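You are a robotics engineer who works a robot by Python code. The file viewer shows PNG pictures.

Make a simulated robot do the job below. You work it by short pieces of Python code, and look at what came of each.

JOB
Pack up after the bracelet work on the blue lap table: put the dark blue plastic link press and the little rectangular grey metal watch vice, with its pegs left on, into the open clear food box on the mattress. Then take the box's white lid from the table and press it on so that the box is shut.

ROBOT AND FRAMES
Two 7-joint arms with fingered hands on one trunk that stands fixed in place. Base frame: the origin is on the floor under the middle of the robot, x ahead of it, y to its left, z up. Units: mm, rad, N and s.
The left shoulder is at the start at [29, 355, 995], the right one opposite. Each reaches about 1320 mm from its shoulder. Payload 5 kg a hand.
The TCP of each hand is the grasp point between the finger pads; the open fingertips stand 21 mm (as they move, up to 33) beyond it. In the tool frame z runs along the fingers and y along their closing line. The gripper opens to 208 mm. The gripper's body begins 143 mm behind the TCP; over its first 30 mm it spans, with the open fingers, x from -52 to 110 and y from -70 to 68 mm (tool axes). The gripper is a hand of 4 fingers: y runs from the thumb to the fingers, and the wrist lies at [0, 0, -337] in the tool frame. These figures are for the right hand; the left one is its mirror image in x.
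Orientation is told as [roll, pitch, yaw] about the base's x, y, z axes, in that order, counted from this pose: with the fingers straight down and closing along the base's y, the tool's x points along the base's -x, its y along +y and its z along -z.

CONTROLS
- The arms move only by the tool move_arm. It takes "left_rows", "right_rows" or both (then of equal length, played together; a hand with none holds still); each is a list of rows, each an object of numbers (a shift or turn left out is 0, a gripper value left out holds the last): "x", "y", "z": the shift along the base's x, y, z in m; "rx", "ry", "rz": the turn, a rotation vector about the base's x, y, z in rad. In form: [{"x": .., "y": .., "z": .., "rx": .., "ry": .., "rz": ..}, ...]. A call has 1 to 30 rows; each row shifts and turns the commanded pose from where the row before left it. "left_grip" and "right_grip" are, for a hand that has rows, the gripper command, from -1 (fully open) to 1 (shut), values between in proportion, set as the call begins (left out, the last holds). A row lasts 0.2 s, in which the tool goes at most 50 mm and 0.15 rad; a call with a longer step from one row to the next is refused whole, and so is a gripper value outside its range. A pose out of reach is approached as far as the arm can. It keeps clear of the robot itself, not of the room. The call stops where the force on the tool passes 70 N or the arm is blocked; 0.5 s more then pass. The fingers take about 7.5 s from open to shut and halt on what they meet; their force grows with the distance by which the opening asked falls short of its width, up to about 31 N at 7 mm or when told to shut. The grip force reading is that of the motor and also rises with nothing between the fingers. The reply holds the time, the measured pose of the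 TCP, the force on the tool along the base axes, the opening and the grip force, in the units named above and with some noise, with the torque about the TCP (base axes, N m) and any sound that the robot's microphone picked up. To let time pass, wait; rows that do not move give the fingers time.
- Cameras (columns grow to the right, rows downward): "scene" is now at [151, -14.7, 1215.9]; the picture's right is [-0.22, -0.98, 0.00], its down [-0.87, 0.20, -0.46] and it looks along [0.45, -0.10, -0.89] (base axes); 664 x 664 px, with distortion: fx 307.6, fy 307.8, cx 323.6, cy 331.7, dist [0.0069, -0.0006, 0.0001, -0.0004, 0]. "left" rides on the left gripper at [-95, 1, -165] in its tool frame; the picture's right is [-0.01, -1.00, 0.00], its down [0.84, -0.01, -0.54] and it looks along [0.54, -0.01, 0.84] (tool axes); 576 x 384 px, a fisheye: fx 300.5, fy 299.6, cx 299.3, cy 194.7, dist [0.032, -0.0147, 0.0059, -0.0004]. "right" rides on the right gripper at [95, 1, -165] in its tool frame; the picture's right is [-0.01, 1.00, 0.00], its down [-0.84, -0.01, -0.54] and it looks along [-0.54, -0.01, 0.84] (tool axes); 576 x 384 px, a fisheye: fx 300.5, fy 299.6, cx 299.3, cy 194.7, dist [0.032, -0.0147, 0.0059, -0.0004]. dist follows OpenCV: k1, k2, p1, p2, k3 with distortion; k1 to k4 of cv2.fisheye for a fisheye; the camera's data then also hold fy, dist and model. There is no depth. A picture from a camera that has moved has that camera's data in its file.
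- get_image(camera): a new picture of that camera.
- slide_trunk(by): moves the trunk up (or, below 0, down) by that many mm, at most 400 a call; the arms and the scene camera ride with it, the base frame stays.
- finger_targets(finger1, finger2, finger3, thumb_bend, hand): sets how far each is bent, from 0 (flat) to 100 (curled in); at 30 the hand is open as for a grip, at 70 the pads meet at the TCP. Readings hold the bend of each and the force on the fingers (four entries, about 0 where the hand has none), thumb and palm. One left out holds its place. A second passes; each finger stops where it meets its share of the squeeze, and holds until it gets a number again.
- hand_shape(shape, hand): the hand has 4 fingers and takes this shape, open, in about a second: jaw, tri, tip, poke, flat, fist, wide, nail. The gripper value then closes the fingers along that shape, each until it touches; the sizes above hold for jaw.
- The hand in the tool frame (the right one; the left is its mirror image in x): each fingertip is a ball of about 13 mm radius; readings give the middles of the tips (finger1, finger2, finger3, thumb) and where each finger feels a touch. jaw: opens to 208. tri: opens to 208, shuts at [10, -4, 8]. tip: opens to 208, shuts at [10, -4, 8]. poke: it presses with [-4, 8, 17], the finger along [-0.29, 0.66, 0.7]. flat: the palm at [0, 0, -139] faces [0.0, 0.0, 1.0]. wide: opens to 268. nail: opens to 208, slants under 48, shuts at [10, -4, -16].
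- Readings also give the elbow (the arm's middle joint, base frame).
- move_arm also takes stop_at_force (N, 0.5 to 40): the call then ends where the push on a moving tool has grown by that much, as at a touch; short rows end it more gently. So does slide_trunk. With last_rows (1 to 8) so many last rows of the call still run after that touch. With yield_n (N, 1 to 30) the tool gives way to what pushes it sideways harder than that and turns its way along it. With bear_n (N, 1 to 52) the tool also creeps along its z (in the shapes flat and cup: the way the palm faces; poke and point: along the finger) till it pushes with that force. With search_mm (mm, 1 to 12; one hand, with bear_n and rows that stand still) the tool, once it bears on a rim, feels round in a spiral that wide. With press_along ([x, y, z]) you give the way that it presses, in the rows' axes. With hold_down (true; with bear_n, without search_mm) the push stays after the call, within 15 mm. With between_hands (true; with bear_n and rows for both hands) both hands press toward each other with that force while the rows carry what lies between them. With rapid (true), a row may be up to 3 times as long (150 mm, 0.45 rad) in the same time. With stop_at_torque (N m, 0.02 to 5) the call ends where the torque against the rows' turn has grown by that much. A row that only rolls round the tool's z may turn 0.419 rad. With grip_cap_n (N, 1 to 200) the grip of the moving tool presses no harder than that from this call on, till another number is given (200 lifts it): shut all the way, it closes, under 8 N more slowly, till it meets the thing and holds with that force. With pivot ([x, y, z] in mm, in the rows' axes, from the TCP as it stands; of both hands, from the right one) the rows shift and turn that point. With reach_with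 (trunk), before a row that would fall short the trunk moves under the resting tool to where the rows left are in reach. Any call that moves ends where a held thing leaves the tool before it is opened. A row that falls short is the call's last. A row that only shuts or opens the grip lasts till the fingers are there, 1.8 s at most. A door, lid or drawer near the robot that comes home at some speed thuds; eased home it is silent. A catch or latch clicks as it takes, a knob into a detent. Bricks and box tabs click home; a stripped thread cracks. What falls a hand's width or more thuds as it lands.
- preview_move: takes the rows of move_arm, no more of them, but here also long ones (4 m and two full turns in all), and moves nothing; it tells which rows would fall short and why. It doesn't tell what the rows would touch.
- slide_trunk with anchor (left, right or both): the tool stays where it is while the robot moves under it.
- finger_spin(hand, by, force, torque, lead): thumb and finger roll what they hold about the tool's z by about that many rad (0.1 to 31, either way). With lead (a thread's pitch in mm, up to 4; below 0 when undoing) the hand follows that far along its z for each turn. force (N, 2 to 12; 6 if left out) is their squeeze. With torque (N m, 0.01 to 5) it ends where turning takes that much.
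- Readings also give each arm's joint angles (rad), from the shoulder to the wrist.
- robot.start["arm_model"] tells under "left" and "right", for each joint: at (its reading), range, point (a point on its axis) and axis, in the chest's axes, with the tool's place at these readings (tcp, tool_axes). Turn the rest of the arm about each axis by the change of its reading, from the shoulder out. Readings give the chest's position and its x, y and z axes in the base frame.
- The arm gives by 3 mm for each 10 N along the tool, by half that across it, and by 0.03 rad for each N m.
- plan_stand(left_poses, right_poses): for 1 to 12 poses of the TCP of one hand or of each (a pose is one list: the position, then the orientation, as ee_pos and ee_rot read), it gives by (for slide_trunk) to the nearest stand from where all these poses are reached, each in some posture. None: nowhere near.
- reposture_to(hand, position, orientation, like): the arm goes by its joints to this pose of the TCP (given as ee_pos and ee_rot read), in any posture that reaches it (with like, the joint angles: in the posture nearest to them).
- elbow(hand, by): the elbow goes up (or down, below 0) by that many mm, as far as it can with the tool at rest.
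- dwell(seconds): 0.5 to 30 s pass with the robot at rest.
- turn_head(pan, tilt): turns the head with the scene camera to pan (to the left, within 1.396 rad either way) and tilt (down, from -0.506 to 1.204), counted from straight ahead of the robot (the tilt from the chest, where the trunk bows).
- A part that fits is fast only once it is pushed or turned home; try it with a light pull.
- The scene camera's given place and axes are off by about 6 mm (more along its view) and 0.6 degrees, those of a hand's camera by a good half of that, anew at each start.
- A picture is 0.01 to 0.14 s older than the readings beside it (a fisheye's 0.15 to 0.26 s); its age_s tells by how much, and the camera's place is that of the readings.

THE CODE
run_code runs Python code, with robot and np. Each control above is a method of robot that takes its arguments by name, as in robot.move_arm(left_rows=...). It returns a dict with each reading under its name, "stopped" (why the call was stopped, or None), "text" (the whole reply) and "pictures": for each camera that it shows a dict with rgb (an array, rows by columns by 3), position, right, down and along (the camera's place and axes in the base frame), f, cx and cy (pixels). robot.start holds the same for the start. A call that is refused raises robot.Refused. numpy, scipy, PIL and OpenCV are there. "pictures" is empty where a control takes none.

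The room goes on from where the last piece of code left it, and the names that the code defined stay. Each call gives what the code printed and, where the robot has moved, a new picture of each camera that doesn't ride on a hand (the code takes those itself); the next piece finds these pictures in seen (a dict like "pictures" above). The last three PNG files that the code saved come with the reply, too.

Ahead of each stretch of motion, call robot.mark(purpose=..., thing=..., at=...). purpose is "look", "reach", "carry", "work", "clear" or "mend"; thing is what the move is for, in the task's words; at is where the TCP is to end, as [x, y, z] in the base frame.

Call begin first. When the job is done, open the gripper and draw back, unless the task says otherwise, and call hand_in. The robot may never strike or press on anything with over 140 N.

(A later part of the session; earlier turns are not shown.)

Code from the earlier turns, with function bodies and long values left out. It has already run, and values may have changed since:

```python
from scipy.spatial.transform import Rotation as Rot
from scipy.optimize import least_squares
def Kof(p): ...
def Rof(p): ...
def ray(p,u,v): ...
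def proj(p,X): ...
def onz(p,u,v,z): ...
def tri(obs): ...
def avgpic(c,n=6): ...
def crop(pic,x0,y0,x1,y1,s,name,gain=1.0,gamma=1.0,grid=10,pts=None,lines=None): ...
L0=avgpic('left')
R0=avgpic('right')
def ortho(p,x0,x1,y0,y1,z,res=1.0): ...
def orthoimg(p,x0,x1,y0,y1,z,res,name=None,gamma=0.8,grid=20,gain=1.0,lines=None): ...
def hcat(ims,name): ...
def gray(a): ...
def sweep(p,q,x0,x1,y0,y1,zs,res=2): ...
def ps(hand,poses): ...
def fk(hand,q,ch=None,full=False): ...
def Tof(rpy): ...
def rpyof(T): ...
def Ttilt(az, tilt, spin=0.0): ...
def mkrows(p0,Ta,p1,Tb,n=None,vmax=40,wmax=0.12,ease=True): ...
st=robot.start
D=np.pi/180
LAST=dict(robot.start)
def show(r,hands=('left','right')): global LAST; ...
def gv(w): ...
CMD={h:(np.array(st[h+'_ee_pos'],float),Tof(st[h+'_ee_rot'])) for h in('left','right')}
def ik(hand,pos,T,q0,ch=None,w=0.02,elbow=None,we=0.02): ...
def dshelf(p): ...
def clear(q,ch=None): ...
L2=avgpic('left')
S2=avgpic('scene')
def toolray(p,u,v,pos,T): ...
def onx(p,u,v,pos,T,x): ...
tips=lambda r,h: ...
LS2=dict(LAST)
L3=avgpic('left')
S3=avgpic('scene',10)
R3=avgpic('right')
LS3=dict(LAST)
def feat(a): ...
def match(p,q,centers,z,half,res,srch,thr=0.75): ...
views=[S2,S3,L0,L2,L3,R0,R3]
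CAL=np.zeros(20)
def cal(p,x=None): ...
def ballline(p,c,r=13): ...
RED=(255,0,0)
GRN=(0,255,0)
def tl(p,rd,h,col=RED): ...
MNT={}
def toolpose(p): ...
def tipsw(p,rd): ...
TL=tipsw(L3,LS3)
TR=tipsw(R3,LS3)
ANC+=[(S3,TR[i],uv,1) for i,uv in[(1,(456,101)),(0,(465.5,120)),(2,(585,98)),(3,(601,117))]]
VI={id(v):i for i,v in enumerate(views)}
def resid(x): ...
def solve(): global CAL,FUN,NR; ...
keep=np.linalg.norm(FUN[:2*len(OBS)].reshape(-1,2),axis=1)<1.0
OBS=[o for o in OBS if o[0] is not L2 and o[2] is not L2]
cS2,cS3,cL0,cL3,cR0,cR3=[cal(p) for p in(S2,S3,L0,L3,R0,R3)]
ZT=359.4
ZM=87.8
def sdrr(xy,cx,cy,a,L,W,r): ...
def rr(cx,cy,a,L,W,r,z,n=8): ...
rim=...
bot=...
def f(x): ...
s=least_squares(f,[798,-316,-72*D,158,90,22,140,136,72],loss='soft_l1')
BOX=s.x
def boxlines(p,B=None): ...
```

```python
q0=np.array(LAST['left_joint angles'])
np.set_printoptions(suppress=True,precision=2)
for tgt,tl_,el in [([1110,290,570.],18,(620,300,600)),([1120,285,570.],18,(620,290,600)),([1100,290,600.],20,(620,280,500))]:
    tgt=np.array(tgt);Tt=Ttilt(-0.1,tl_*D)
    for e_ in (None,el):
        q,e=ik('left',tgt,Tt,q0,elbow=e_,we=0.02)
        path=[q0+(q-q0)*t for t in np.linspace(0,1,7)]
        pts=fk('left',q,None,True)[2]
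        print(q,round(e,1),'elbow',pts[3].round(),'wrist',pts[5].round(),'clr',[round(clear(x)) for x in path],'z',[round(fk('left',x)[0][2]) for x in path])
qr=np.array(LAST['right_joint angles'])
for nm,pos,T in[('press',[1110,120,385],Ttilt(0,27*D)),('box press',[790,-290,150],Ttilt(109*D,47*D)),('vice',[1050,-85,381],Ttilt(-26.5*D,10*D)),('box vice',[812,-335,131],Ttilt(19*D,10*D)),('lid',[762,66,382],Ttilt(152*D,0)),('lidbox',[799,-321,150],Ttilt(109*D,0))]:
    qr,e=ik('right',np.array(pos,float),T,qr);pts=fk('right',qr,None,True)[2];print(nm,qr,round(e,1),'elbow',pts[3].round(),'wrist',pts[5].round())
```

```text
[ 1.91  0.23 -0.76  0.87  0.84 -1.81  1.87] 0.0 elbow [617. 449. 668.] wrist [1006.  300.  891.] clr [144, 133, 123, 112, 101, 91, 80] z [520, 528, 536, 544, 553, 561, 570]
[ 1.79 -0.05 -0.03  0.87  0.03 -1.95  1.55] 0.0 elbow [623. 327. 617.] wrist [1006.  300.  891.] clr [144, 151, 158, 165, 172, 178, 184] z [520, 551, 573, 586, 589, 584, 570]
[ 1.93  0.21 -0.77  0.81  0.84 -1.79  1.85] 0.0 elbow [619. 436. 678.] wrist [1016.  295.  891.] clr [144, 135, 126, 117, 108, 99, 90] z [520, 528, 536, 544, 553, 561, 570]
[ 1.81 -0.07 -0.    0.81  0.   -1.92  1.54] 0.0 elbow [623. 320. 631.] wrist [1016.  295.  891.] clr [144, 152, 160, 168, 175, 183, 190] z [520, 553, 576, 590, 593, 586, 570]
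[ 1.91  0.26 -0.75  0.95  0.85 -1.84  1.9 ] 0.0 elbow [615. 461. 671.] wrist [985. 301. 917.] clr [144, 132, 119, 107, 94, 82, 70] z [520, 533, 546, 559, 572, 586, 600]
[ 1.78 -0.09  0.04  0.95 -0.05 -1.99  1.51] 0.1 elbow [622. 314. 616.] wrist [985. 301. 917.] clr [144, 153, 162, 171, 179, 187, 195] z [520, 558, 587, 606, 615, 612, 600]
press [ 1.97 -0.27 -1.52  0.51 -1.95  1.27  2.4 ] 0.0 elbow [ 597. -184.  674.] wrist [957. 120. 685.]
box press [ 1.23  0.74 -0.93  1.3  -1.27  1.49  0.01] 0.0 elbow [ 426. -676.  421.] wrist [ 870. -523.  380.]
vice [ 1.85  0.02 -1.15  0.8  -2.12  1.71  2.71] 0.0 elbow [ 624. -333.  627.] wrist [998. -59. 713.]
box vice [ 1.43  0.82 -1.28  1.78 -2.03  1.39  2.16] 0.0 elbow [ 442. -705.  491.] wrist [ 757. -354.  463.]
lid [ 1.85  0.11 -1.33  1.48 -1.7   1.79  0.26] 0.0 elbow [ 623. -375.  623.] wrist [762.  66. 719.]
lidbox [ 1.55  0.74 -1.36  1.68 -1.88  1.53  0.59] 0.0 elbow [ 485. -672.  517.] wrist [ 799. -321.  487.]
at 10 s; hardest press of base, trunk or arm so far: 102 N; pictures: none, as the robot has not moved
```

```python
wall=np.array([onz(cal(L2),150,36,0),onz(cal(L2),128,108,0),onz(cS3,30,409,0),onz(cS3,80,325,0)]);print(wall.round())
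wc=np.polyfit(wall[:,0],wall[:,1],1)
def dwall(p): return (np.polyval(wc,p[0])-p[1])/np.hypot(1,wc[0])
Tt=Ttilt(22*D,28*D,-25*D); tgt=np.array([1025,260,1000.])+337*Tt[:,2]
sols={}
for nm,e_ in [('near',None),('down',(620,300,400)),('out',(620,800,850))]:
    q,e=ik('left',tgt,Tt,q0,elbow=e_,we=0.02);sols[nm]=q
    path=[q0+(q-q0)*t for t in np.linspace(0,1,7)]
    pts=fk('left',q,None,True)[2]
    print(nm,q,round(e,1),'elbow',pts[3].round(),'clr',[round(clear(x)) for x in path],'wall',[round(dwall(fk('left',x)[0])) for x in path],'z',[round(fk('left',x)[0][2]) for x in path])
print(tgt)
q=(sols['near']+sols['down'])/2; q,e=ik('left',tgt,Tt,q)
path=[q0+(q-q0)*t for t in np.linspace(0,1,9)]
okc=min(clear(x) for x in path)>=143 and min(dwall(fk('left',x)[0]) for x in path)>160
print(q,okc)
if okc:
    robot.mark(purpose='clear',thing='room over the lap table for the right hand',at=tgt.round().tolist())
    r=robot.reposture_to(hand='left',position=tgt.tolist(),orientation=rpyof(Tt).tolist(),like=q.tolist()); show(r,['left']); CMD['left']=(tgt,Tt)
```

```text
[[1324.  450.    0.]
 [1153.  535.    0.]
 [ 673.  722.    0.]
 [ 921.  626.    0.]]
near [ 2.18  0.06 -0.89  0.44  0.7  -1.65  1.74] 0.0 elbow [608. 360. 802.] clr [144, 146, 148, 150, 152, 154, 157] wall [420, 384, 347, 307, 267, 226, 185] z [520, 546, 574, 604, 636, 668, 702]
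down [ 2.09 -0.08 -0.12  0.45 -0.09 -1.71  1.57] 0.8 elbow [614. 313. 773.] clr [144, 153, 162, 171, 179, 188, 196] wall [420, 367, 317, 271, 233, 204, 185] z [520, 576, 621, 656, 680, 695, 702]
out [ 2.29  0.12 -1.48  0.45  1.28 -1.55  1.82] 0.9 elbow [597. 379. 837.] clr [144, 144, 144, 143, 143, 142, 142] wall [420, 403, 375, 338, 293, 242, 185] z [520, 531, 547, 571, 604, 647, 702]
[1171.69  319.27  702.45]
[ 2.13  0.   -0.5   0.44  0.31 -1.7   1.66] True
t 13.0 stopped None
left {'ee_pos': [1170.9, 320.6, 704.7], 'ee_rot': [0.22, -0.437, -0.101], 'contact_force': [-0.3, -1.1, 1.4], 'moment': [-0.01, -0.03, -0.01], 'gripper_width': 111.0, 'gripper_force': 0.0, 'shape': 'jaw', 'bend': [49.0, 49.0, 49.0, 49.0], 'finger forces': [0.0, 0.1, 0.0, 0.0, 0.0, 0.0], 'fingertips': [[-28.4, 68.7, 8.6], [29.5, 68.0, 8.4], [29.0, -68.2, 8.2], [-28.9, -68.2, 8.9]], 'joint angles': [2.138, -0.003, -0.496, 0.417, 0.3, -1.693, 1.66], 'elbow': [612.9, 333.3, 790.6]}
{'trunk travel left (down, up)': [-53.0, 568.0], 'chest position': [96.3, -0.8, 674.3], 'chest axes': [[0.924, 0.0, -0.3823], [0.0, 1.0, 0.0], [0.3823, 0.0, 0.924]], 'head pan, tilt': [-0.223, 1.094], 'hardest press of base, trunk or arm so far': '102 N', 'stops so far': 1}
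at 13 s; hardest press of base, trunk or arm so far: 102 N; pictures: scene
```

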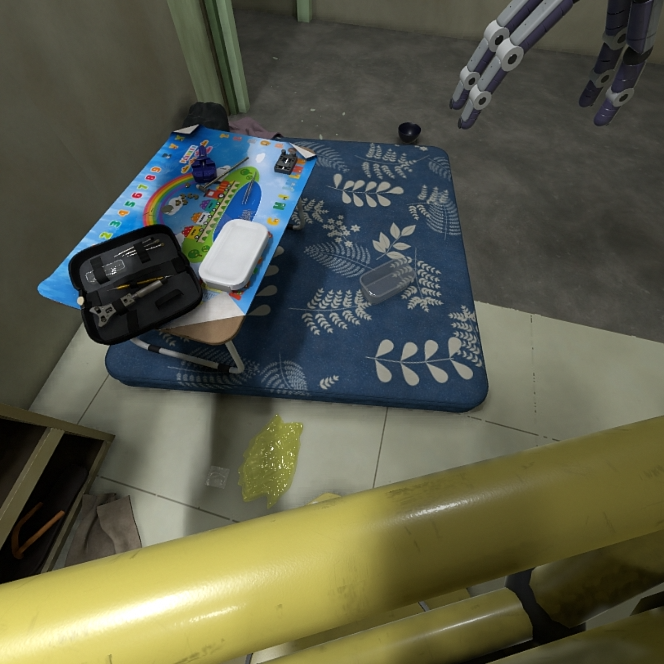

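```python
CH0=np.array(LAST['chest position']); CA=np.array(LAST['chest axes']).T
robot.mark(purpose='reach',thing='dark blue plastic link press',at=[1110,120,385])
r=robot.hand_shape(shape='tip',hand='right'); show(r,['right'])
def here(h='right'):
    return toolpose(robot.get_image(camera=h)['pictures'][h])
print(here())
for tl_ in (24,26,28,30):
    Tg=Ttilt(0,tl_*D);g=np.array([1106,117,373.5])-Tg@[10,-4,8];pre=g+[-20,0,60]
    rows=mkrows(*here(),pre,Tg)+mkrows(pre,Tg,g,Tg,n=3)
    print(tl_,len(rows),robot.preview_move(right_rows=rows)['text'])
```

```text
t 13.9 stopped None
right {'ee_pos': [797.8, -487.9, 579.2], 'ee_rot': [0.001, 0.0, -0.163], 'contact_force': [0.4, 0.8, 0.3], 'moment': [0.0, 0.03, 0.01], 'gripper_width': 207.8, 'gripper_force': 0.0, 'shape': 'tip', 'bend': [30.0, 30.0, 30.0, 30.0], 'finger forces': [0.1, 0.1, 0.0, 0.0, 0.1, 0.1], 'fingertips': [[28.9, 116.2, 9.7], [-29.5, 115.7, 8.7], [-29.4, -116.2, 8.3], [29.2, -116.7, 8.0]], 'joint angles': [2.059, 0.913, -1.203, 1.597, -1.494, 2.012, 2.447], 'elbow': [452.6, -737.4, 714.5]}
{'trunk travel left (down, up)': [-53.0, 568.0], 'chest position': [96.4, -0.8, 674.2], 'chest axes': [[0.924, 0.0, -0.3824], [0.0, 1.0, 0.0], [0.3824, 0.0, 0.924]], 'head pan, tilt': [-0.223, 1.094], 'hardest press of base, trunk or arm so far': '102 N', 'stops so far': 1}
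Traceback (most recent call last):
  File "code23", line 7, in <module>
    print(here())
          ~~~~^^
  File "code23", line 6, in here
    return toolpose(robot.get_image(camera=h)['pictures'][h])
  File "code18", line 8, in toolpose
    mp,MR=MNT[p['cam']];T=Rof(p)@MR.T;return np.array(p['position'])-T@mp,T
              ~^^^^^^^
KeyError: 'cam'
at 14 s; hardest press of base, trunk or arm so far: 102 N; pictures: scene
```

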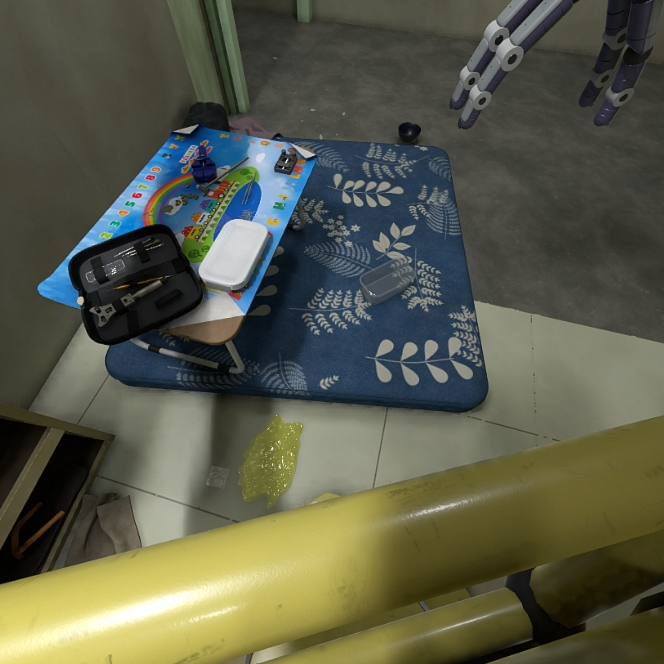

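```python
def avgpic(c,n=6):
    ps=[robot.get_image(camera=c)['pictures'][c] for _ in range(n)]
    p=dict(ps[-1]); p['rgb']=np.mean([np.asarray(q['rgb'],float) for q in ps],0); p['cam']=c; return p
def here(h='right'): return toolpose(avgpic(h,1))
print(here())
for tl_ in (24,26,28,30):
    Tg=Ttilt(0,tl_*D);g=np.array([1106,117,373.5])-Tg@[10,-4,8];pre=g+[-20,0,60]
    rows=mkrows(*here(),pre,Tg)+mkrows(pre,Tg,g,Tg,n=3)
    print(tl_,len(rows),robot.preview_move(right_rows=rows)['text'])
```

```text
(array([ 795.93, -488.6 ,  579.58]), array([[-0.99,  0.16, -0.  ],
       [ 0.16,  0.99, -0.  ],
       [ 0.  , -0.  , -1.  ]]))
24 26 right hand would fall short: row 23, 24, 25, 26 (row 23: the arm would meet the robot's body; short by 12.0 mm and 0.0 rad; no clear posture reaches the last pose from here; it does with the tool turned by [0.175, -0.192, 0.07] rad about the base axes; with reach_with the robot looks for a place from which the rows are in reach)
right fingertips at the last pose, as now bent (base frame): [[1090.0, 237.0, 365.0], [1143.0, 237.0, 389.0], [1143.0, 5.0, 389.0], [1090.0, 4.0, 366.0]]
26 26 right hand would fall short: row 24, 25, 26 (row 24: the arm would meet the robot's body; short by 18.0 mm and 0.0 rad; the last pose is in reach with the trunk moved by -50.0 mm; with reach_with the robot looks for a place from which the rows are in reach)
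right fingertips at the last pose, as now bent (base frame): [[1090.0, 237.0, 364.0], [1143.0, 237.0, 390.0], [1142.0, 5.0, 390.0], [1090.0, 4.0, 365.0]]
28 26 right hand would fall short: row 26 (row 26: the arm would meet the robot's body; short by 7.0 mm and 0.0 rad; the last pose is in reach with the trunk moved by -50.0 mm; with reach_with the robot looks for a place from which the rows are in reach)
right fingertips at the last pose, as now bent (base frame): [[1091.0, 237.0, 363.0], [1142.0, 237.0, 391.0], [1142.0, 5.0, 391.0], [1090.0, 4.0, 364.0]]
30 26 every row is in reach
right fingertips at the last pose, as now bent (base frame): [[1091.0, 237.0, 363.0], [1141.0, 237.0, 392.0], [1141.0, 5.0, 392.0], [1090.0, 4.0, 364.0]]
at 14 s; hardest press of base, trunk or arm so far: 102 N; pictures: scene
```

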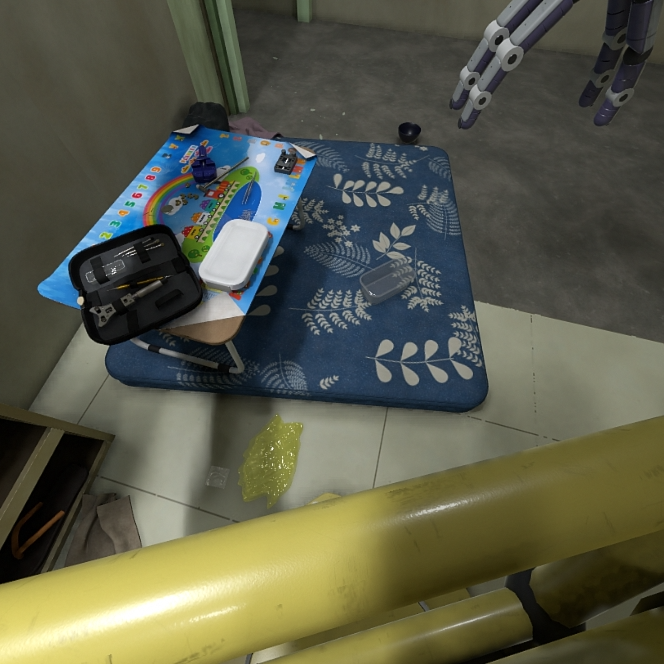

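```python
CMD['right']=here()
def go(pos,T=None,n=None,hand='right',vmax=40,wmax=0.12,ease=True,still=0,quiet=False,**kw):
    p0,Ta=CMD[hand];T=Ta if T is None else T
    rows=mkrows(p0,Ta,pos,T,n=n,vmax=vmax,wmax=wmax,ease=ease)+[{}]*still
    r=robot.move_arm(**{hand+'_rows':rows},**kw); show(r,[hand])
    CMD[hand]=(np.array(pos,float),T) if r['stopped'] is None else here(hand)
    return r
Tg=Ttilt(0,31*D);g=np.array([1106,117,373.5])-Tg@[10,-4,8];pre=g+[-12,0,45]
print(robot.preview_move(right_rows=mkrows(*CMD['right'],pre,Tg,n=27)+mkrows(pre,Tg,g+[0,3,-3],Tg,n=3))['text'])
r=go(pre,Tg,n=28,still=2,right_grip=gv(40))
R4=avgpic('right');S4=avgpic('scene');L4=avgpic('left');RD4=dict(LAST)
print(toolpose(R4)[0],pre)
TW=tipsw(R4,RD4);print(TW)
bl=lambda p,TW:[(ballline(cal(p),c),RED) for c in TW]
crop(R4,0,0,576,384,2,'r.png',grid=40,gamma=0.8,lines=bl(R4,TW))
crop(S4,110,20,330,220,5,'s.png',gamma=0.7,lines=bl(S4,TW))
crop(L4,0,0,576,384,2,'l.png',grid=40,gamma=0.8)
```

```text
every row is in reach
right fingertips at the last pose, as now bent (base frame): [[1091.0, 240.0, 360.0], [1141.0, 240.0, 390.0], [1141.0, 8.0, 390.0], [1091.0, 7.0, 361.0]]
t 20.2 stopped None
right {'ee_pos': [1098.1, 121.1, 430.4], 'ee_rot': [-0.001, -0.54, 0.001], 'contact_force': [-0.2, -0.3, -0.2], 'mean force': [0.3, 0.53, -0.05], 'moment': [0.03, -0.01, -0.03], 'gripper_width': 41.0, 'gripper_force': 0.1, 'shape': 'tip', 'bend': [62.0, 62.0, 62.0, 62.0], 'finger forces': [0.1, 0.1, 0.1, 0.1, 0.0, 0.1], 'fingertips': [[29.1, 32.9, 7.8], [-29.1, 32.4, 8.7], [-29.6, -33.2, 8.3], [29.1, -32.9, 8.3]], 'joint angles': [2.044, -0.178, -1.611, 0.735, -1.918, 1.272, 2.545], 'elbow': [609.3, -229.8, 707.7]}
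{"right joints allow a turn about the tool's z of": [0.524, -5.585], 'trunk travel left (down, up)': [-53.0, 568.0], 'chest position': [96.4, -0.8, 674.2], 'chest axes': [[0.924, 0.0, -0.3825], [0.0, 1.0, 0.0], [0.3825, 0.0, 0.924]], 'head pan, tilt': [-0.223, 1.094], 'hardest press of base, trunk or arm so far': '102 N', 'stops so far': 1}
[1098.04  120.58  428.25] [1098.45  121.    430.51]
[[1077.13  153.45  406.52]
 [1127.48  152.98  435.73]
 [1127.67   87.38  436.44]
 [1077.36   87.65  406.19]]
at 20 s; hardest press of base, trunk or arm so far: 102 N; pictures: scene, r.png, s.png, l.png
```

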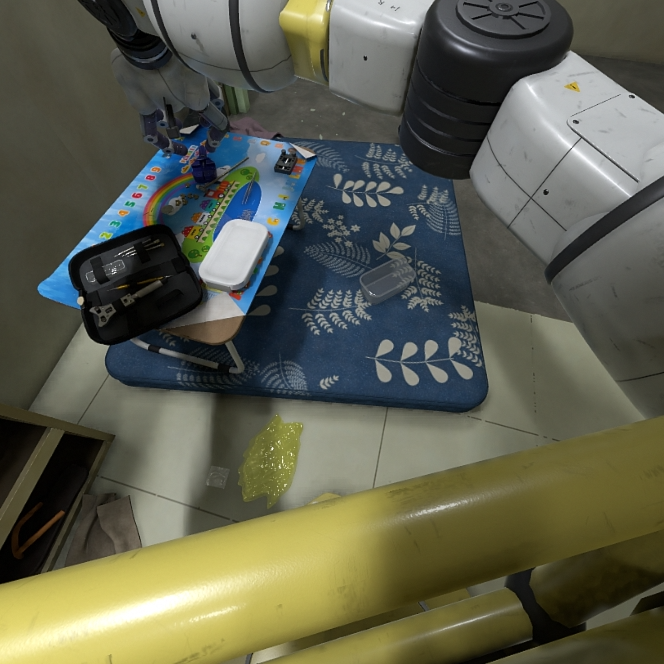

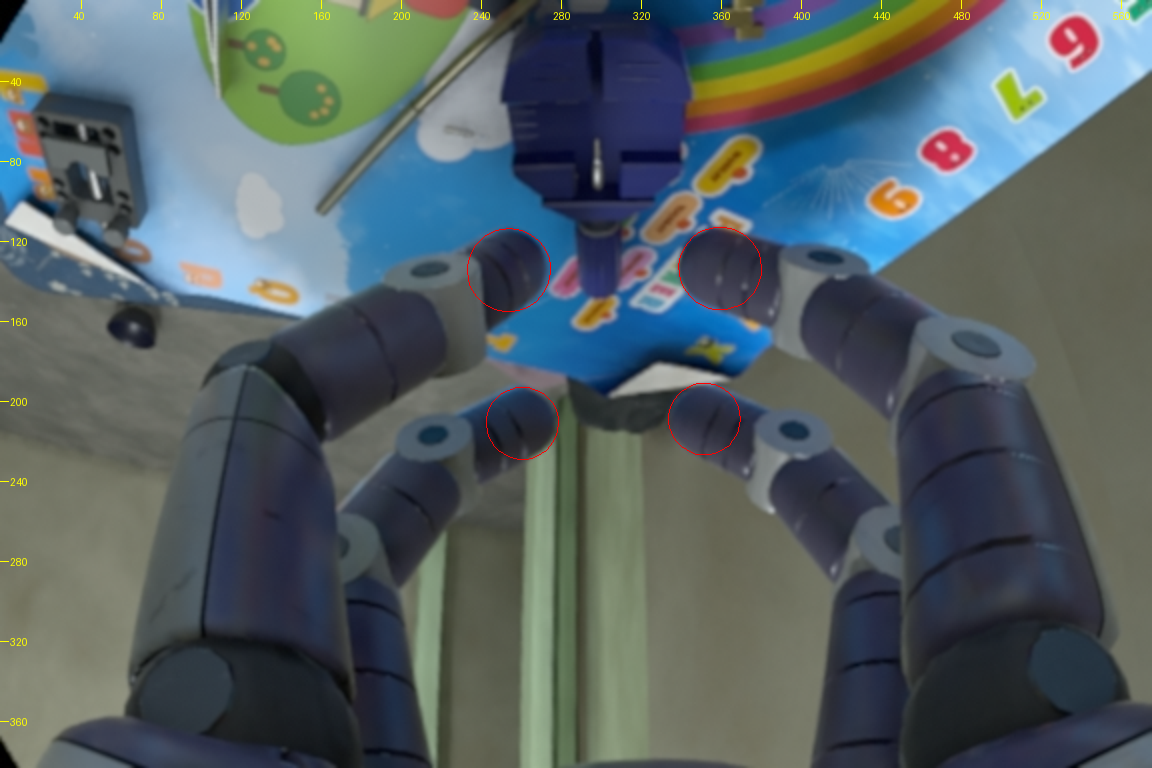

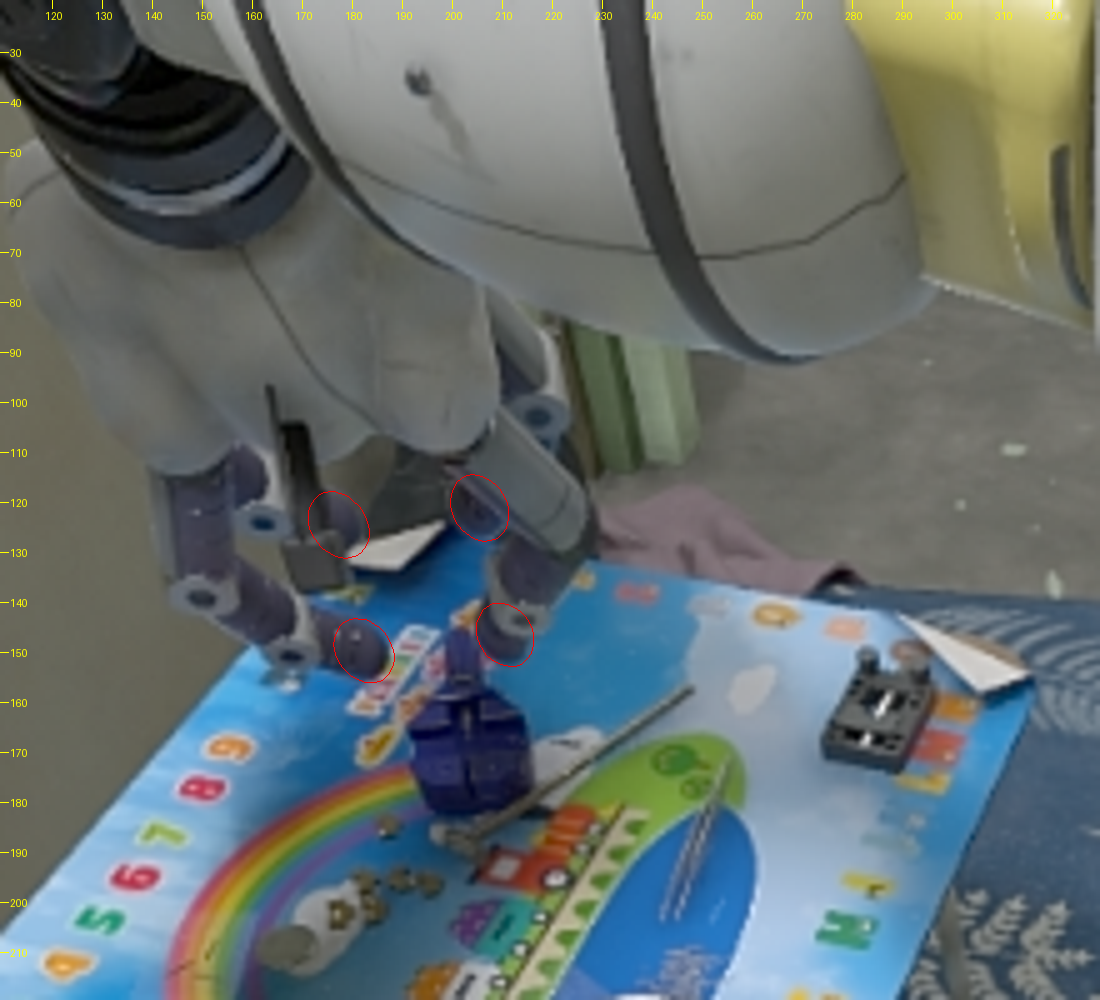

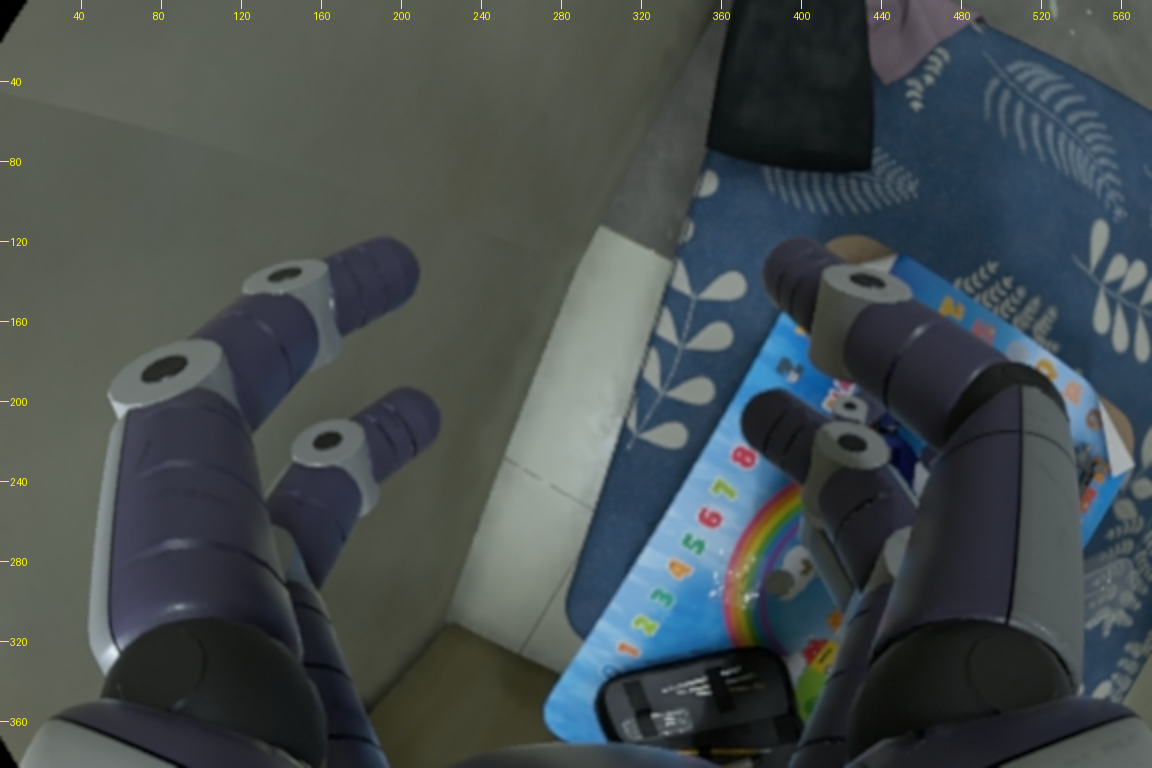

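```python
tabc2=[(1125,160),(1130,125),(1170,120),(1075,165),(1100,150),(1120,215),(1075,235),(1045,252),(1015,267),(985,280),(1140,-42),(1120,-78),(1040,15),(1015,10),(1170,210)]
for p in (S3,L3,S2):
    a=match(cal(p),cal(R4),tabc2,ZT,18,0.8,8,thr=0.7)
    OBS+=[(p,o[1],R4,o[3],o[4],0) for o in a];print([(o[4],(onz(cal(R4),*o[3],ZT)[:2]-o[4]).round(1).tolist()) for o in a])
views.append(R4);VI={id(v):i for i,v in enumerate(views)}
solve();ZT,ZM=CAL[18:]
cS2,cS3,cL0,cL3,cR0,cR3,cR4=[cal(p) for p in(S2,S3,L0,L3,R0,R3,R4)]
crop(R4,215,0,400,235,5,'r.png',gamma=0.6,lines=bl(R4,TW))
crop(R4,0,35,90,135,10,'s.png',gamma=0.6,grid=5)
hcat([orthoimg(p,1000,1150,70,165,ZT+12,0.2,gamma=0.6,grid=10) for p in(cL3,cR4)],'o.png')
```

```text
[((1170, 120), [-1.4, -1.1]), ((1075, 235), [-0.3, -3.2]), ((1045, 252), [-0.0, -3.3]), ((1015, 267), [0.2, -3.7]), ((1140, -42), [-0.9, 1.8]), ((1120, -78), [-0.1, 2.5])]
[((1170, 120), [-0.4, -1.4]), ((1075, 165), [0.4, -2.0]), ((1100, 150), [-0.3, -1.8]), ((1015, 267), [1.0, -3.6]), ((1140, -42), [-0.7, 1.5]), ((1120, -78), [-0.2, 2.0])]
[((1130, 125), [0.5, -2.9]), ((1170, 120), [-0.4, -2.2]), ((1075, 235), [1.4, -3.7]), ((1045, 252), [0.3, -3.9]), ((1015, 267), [1.0, -4.3]), ((1140, -42), [-0.5, 1.0]), ((1120, -78), [1.2, 1.4])]
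[[-3.5 -0.6 -6.8  3.1 10.3 -8.5]
 [ 2.2  0.1 -4.7 -0.4  3.2  8.8]
 [-3.7  0.6 -3.8 -3.5  0.5  1. ]] [358.9  88.3] med 0.1 0.31
anc [-0.9  0.6 -0.2  0.5  0.7  0.2  0.1  0.1 -2.3  0.5 -2.3 -0.9  0.2 -1.3
  0.3  0.5 -1.7 -0.9 -0.7 -0.6 -1.  -1.3  1.5  0.2  0.3  0.9  0.3  0.4
  0.  -0.2]
[[ 0.  -0.1  0.  -0.   0.  -0. ]
 [-0.   0.  -0.1 -0.   0.1  0. ]
 [-0.3  0.  -0.   0.   0.2 -0.3]
 [-0.   0.   0.   0.  -0.  -0. ]
 [ 0.5 -0.   0.  -0.1 -0.3  0.2]
 [-0.2 -0.1 -0.6 -0.1  0.3 -0. ]
 [ 0.2  0.1  0.4  0.1 -0.4  0. ]
 [-0.1  0.   0.1 -0.   0.  -0. ]]
at 20 s; hardest press of base, trunk or arm so far: 102 N; pictures: r.png, s.png, o.png
```

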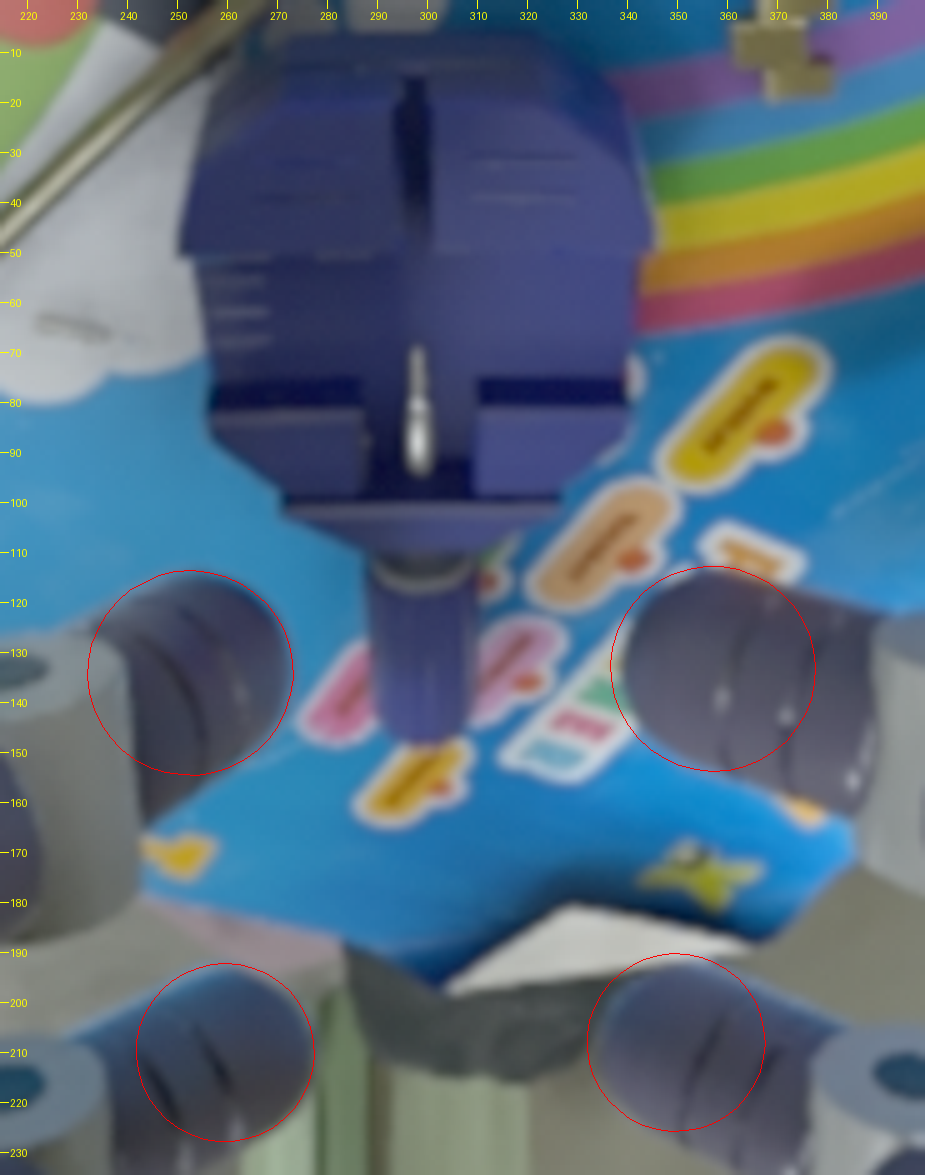

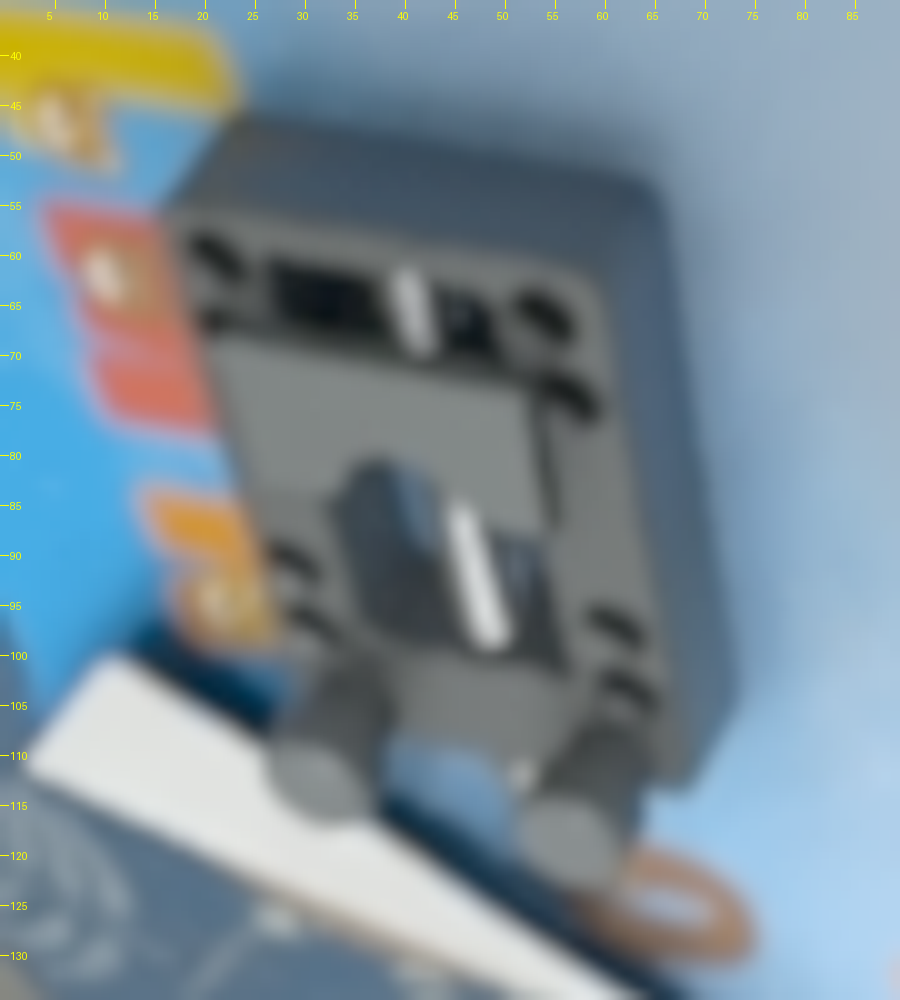

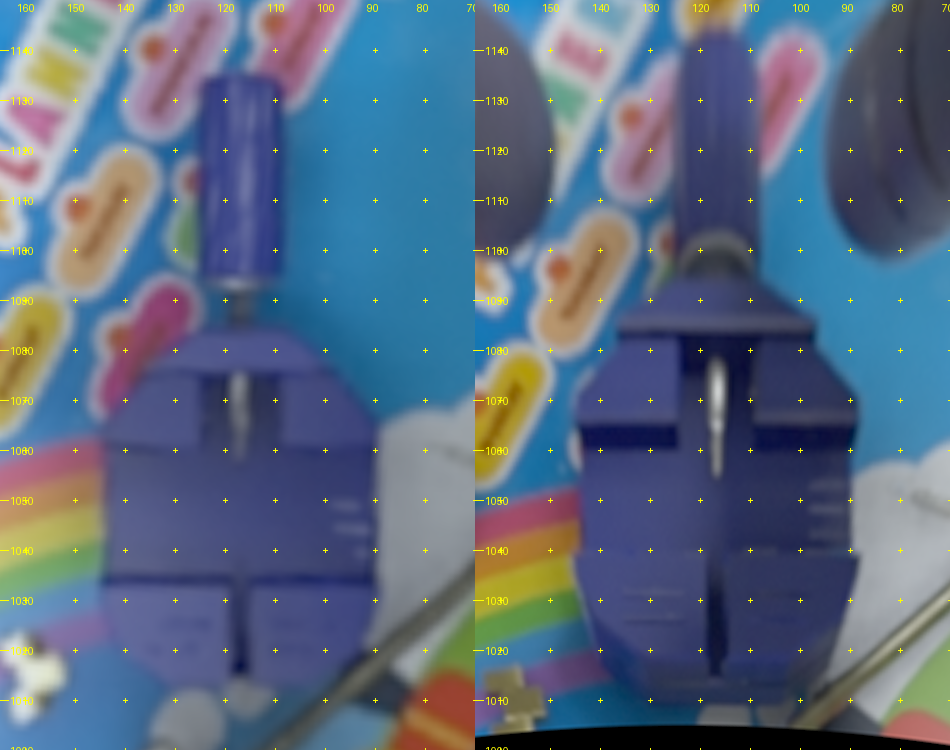

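```python
PIN=np.array([29,0,8.])
Tg=Ttilt(0,34*D);g=np.array([1106,116.5,371.0])-Tg@PIN
mid=g+[-2,0,12]
rows=mkrows(*CMD['right'],mid,Tg,n=6,ease=False)+mkrows(mid,Tg,g,Tg,n=5,ease=False)
t=robot.preview_move(right_rows=rows)['text'];print(t)
if t.startswith('every'):
    robot.mark(purpose='reach',thing='dark blue plastic link press',at=g.round().tolist())
    r=robot.move_arm(right_rows=rows,stop_at_force=3);show(r,['right'])
    CMD['right']=(g,Tg) if r['stopped'] is None else (np.array(r['right_ee_pos']),Tg)
    R5=avgpic('right');S5=avgpic('scene');RD5=dict(LAST)
    TW=tipsw(R5,RD5);print(g,toolpose(R5)[0],TW)
    crop(R5,200,0,410,235,4,'r.png',gamma=0.6,lines=bl(R5,TW))
    crop(S5,150,110,260,200,9,'s.png',gamma=0.7,lines=bl(S5,TW))
```

```text
every row is in reach
right fingertips at the last pose, as now bent (base frame): [[1107.0, 150.0, 372.0], [1155.0, 150.0, 404.0], [1155.0, 84.0, 404.0], [1107.0, 84.0, 372.0]]
t 23.1 stopped stopped in row 11 (right hand): the force on the tool changed by as much as was asked; the commanded pose now lies on the row's line, as far along as the tool got
right {'ee_pos': [1126.3, 115.9, 400.7], 'ee_rot': [0.001, -0.589, -0.001], 'contact_force': [-0.1, -0.6, 0.7], 'moment': [0.01, 0.03, 0.02], 'gripper_width': 41.0, 'gripper_force': 0.0, 'shape': 'tip', 'bend': [62.0, 62.0, 62.0, 62.0], 'finger forces': [1.0, 0.0, 0.0, 0.0, 0.1, 0.0], 'fingertips': [[29.1, 32.9, 7.8], [-29.1, 32.4, 8.7], [-29.6, -33.2, 8.3], [29.1, -32.9, 8.3]], 'touch': [[36.4, 30.3, 22.5], None, None, None], 'joint angles': [2.004, -0.195, -1.639, 0.681, -1.965, 1.19, 2.545], 'elbow': [605.6, -216.9, 684.9]}
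{"right joints allow a turn about the tool's z of": [0.524, -5.585], 'trunk travel left (down, up)': [-53.0, 568.0], 'chest position': [96.3, -0.8, 674.3], 'chest axes': [[0.924, 0.0, -0.3823], [0.0, 1.0, 0.0], [0.3823, 0.0, 0.924]], 'head pan, tilt': [-0.223, 1.094], 'hardest press of base, trunk or arm so far': '102 N', 'stops so far': 1, 'stopped in row 11 (right hand)': "the force on the tool changed by as much as was asked; the commanded pose now lies on the row's line, as far along as the tool got"}
[1125.57  116.5   393.85] [1125.61  117.2   401.2 ] [[1105.94  150.14  378.44]
 [1154.66  149.53  410.29]
 [1154.7    83.93  410.91]
 [1106.07   84.34  378.03]]
at 23 s; hardest press of base, trunk or arm so far: 102 N; pictures: scene, r.png, s.png
```

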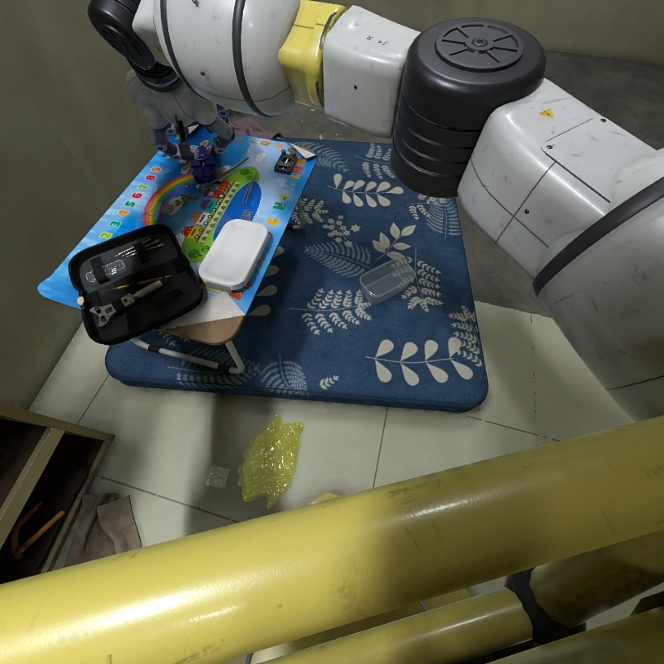

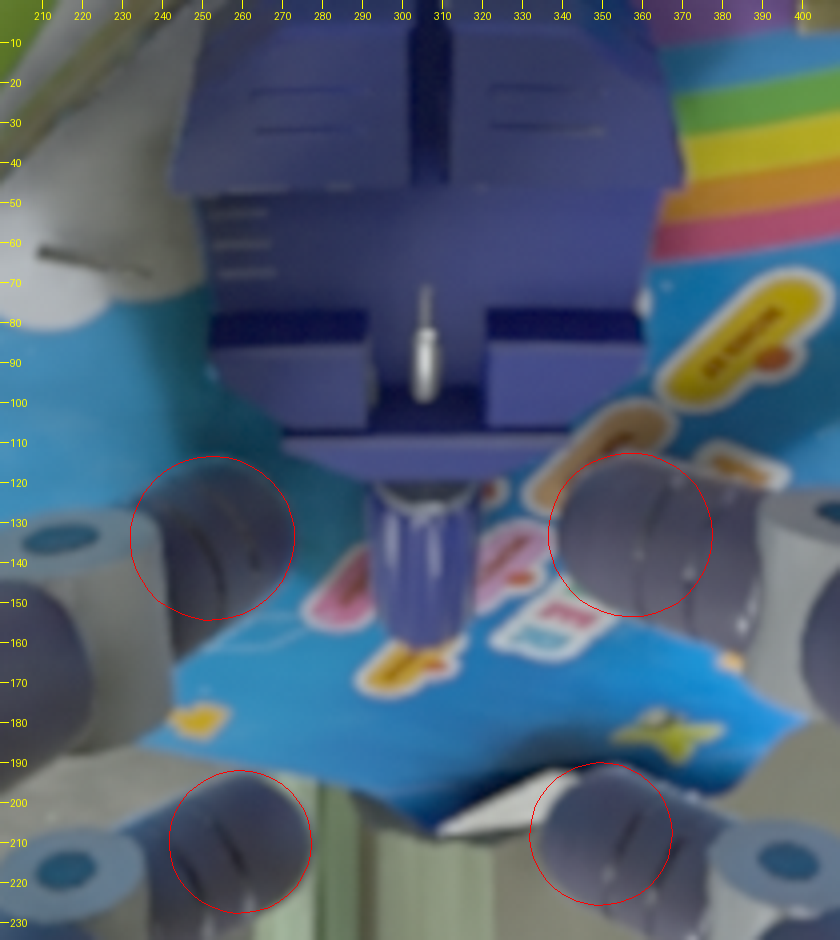

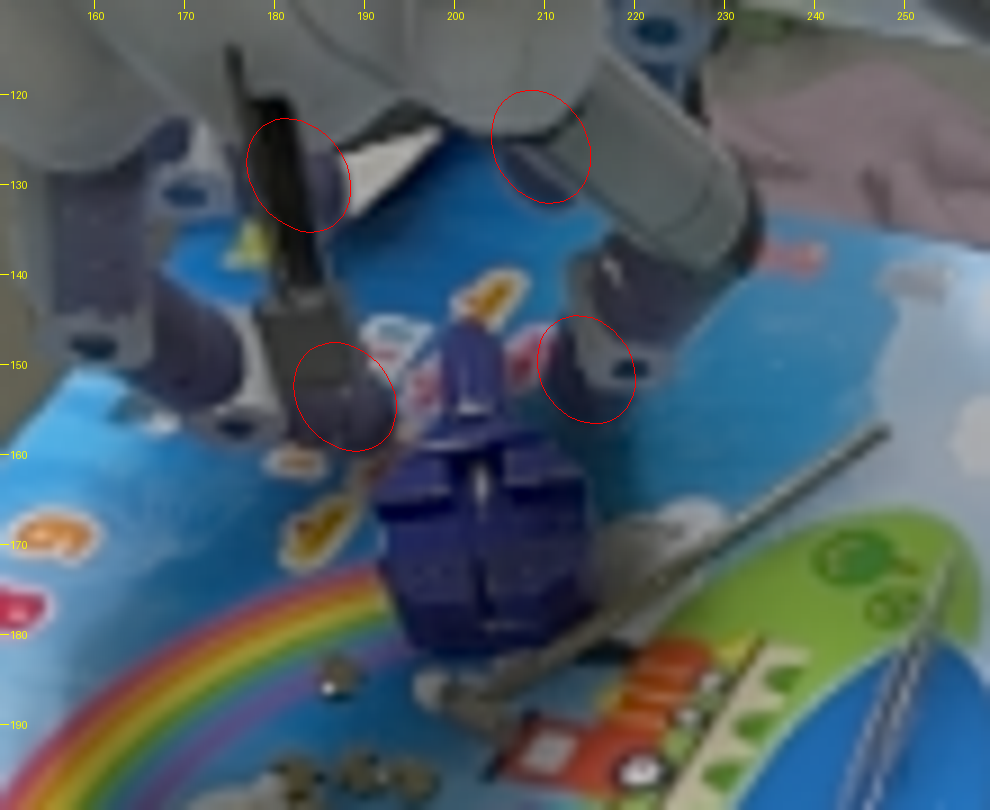

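```python
r=robot.move_arm(right_rows=[{}],right_grip=gv(4),grip_cap_n=20);show(r,['right'])
def look(name='',rbox=(200,0,410,235,4),sbox=None):
    global RP,SP,RD,TW
    RP=avgpic('right');SP=avgpic('scene');RD=dict(LAST);TW=tipsw(RP,RD)
    print('tool',toolpose(RP)[0],'cmd',CMD['right'][0]);print(TW)
    crop(RP,*rbox,'r.png',gamma=0.6,lines=bl(RP,TW),grid=20)
    if sbox: crop(SP,*sbox,'s.png',gamma=0.7,lines=bl(SP,TW))
look(sbox=(150,110,260,200,9))
```

```text
t 25.6 stopped None
right {'ee_pos': [1126.0, 115.6, 400.7], 'ee_rot': [0.001, -0.589, -0.001], 'contact_force': [-0.8, -0.2, 1.3], 'mean force': [-0.11, 0.46, 1.82], 'moment': [0.02, -0.04, 0.01], 'gripper_width': 9.2, 'gripper_force': 9.4, 'shape': 'tip', 'bend': [68.0, 71.0, 71.0, 67.0], 'finger forces': [9.0, 0.0, 0.0, 0.0, 8.8, 0.0], 'fingertips': [[29.4, 19.1, 7.9], [-28.3, 10.4, 7.2], [-28.9, -10.1, 7.0], [29.4, -18.5, 7.6]], 'touch': [[30.5, 10.1, 10.2], None, None, [31.1, -8.4, 10.0]], 'joint angles': [2.004, -0.192, -1.641, 0.688, -1.967, 1.192, 2.548], 'elbow': [608.8, -222.0, 683.8]}
{"right joints allow a turn about the tool's z of": [0.524, -5.585], 'trunk travel left (down, up)': [-53.0, 568.0], 'chest position': [96.3, -0.8, 674.3], 'chest axes': [[0.924, 0.0, -0.3823], [0.0, 1.0, 0.0], [0.3823, 0.0, 0.924]], 'head pan, tilt': [-0.223, 1.094], 'hardest press of base, trunk or arm so far': '102 N', 'stops so far': 1}
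tool [1123.95  115.78  399.49] cmd [1126.3  115.9  400.7]
[[1104.04  134.97  376.54]
 [1151.48  126.07  409.33]
 [1151.8   105.57  409.81]
 [1103.74   97.37  376.74]]
at 26 s; hardest press of base, trunk or arm so far: 102 N; pictures: scene, r.png, s.png
```

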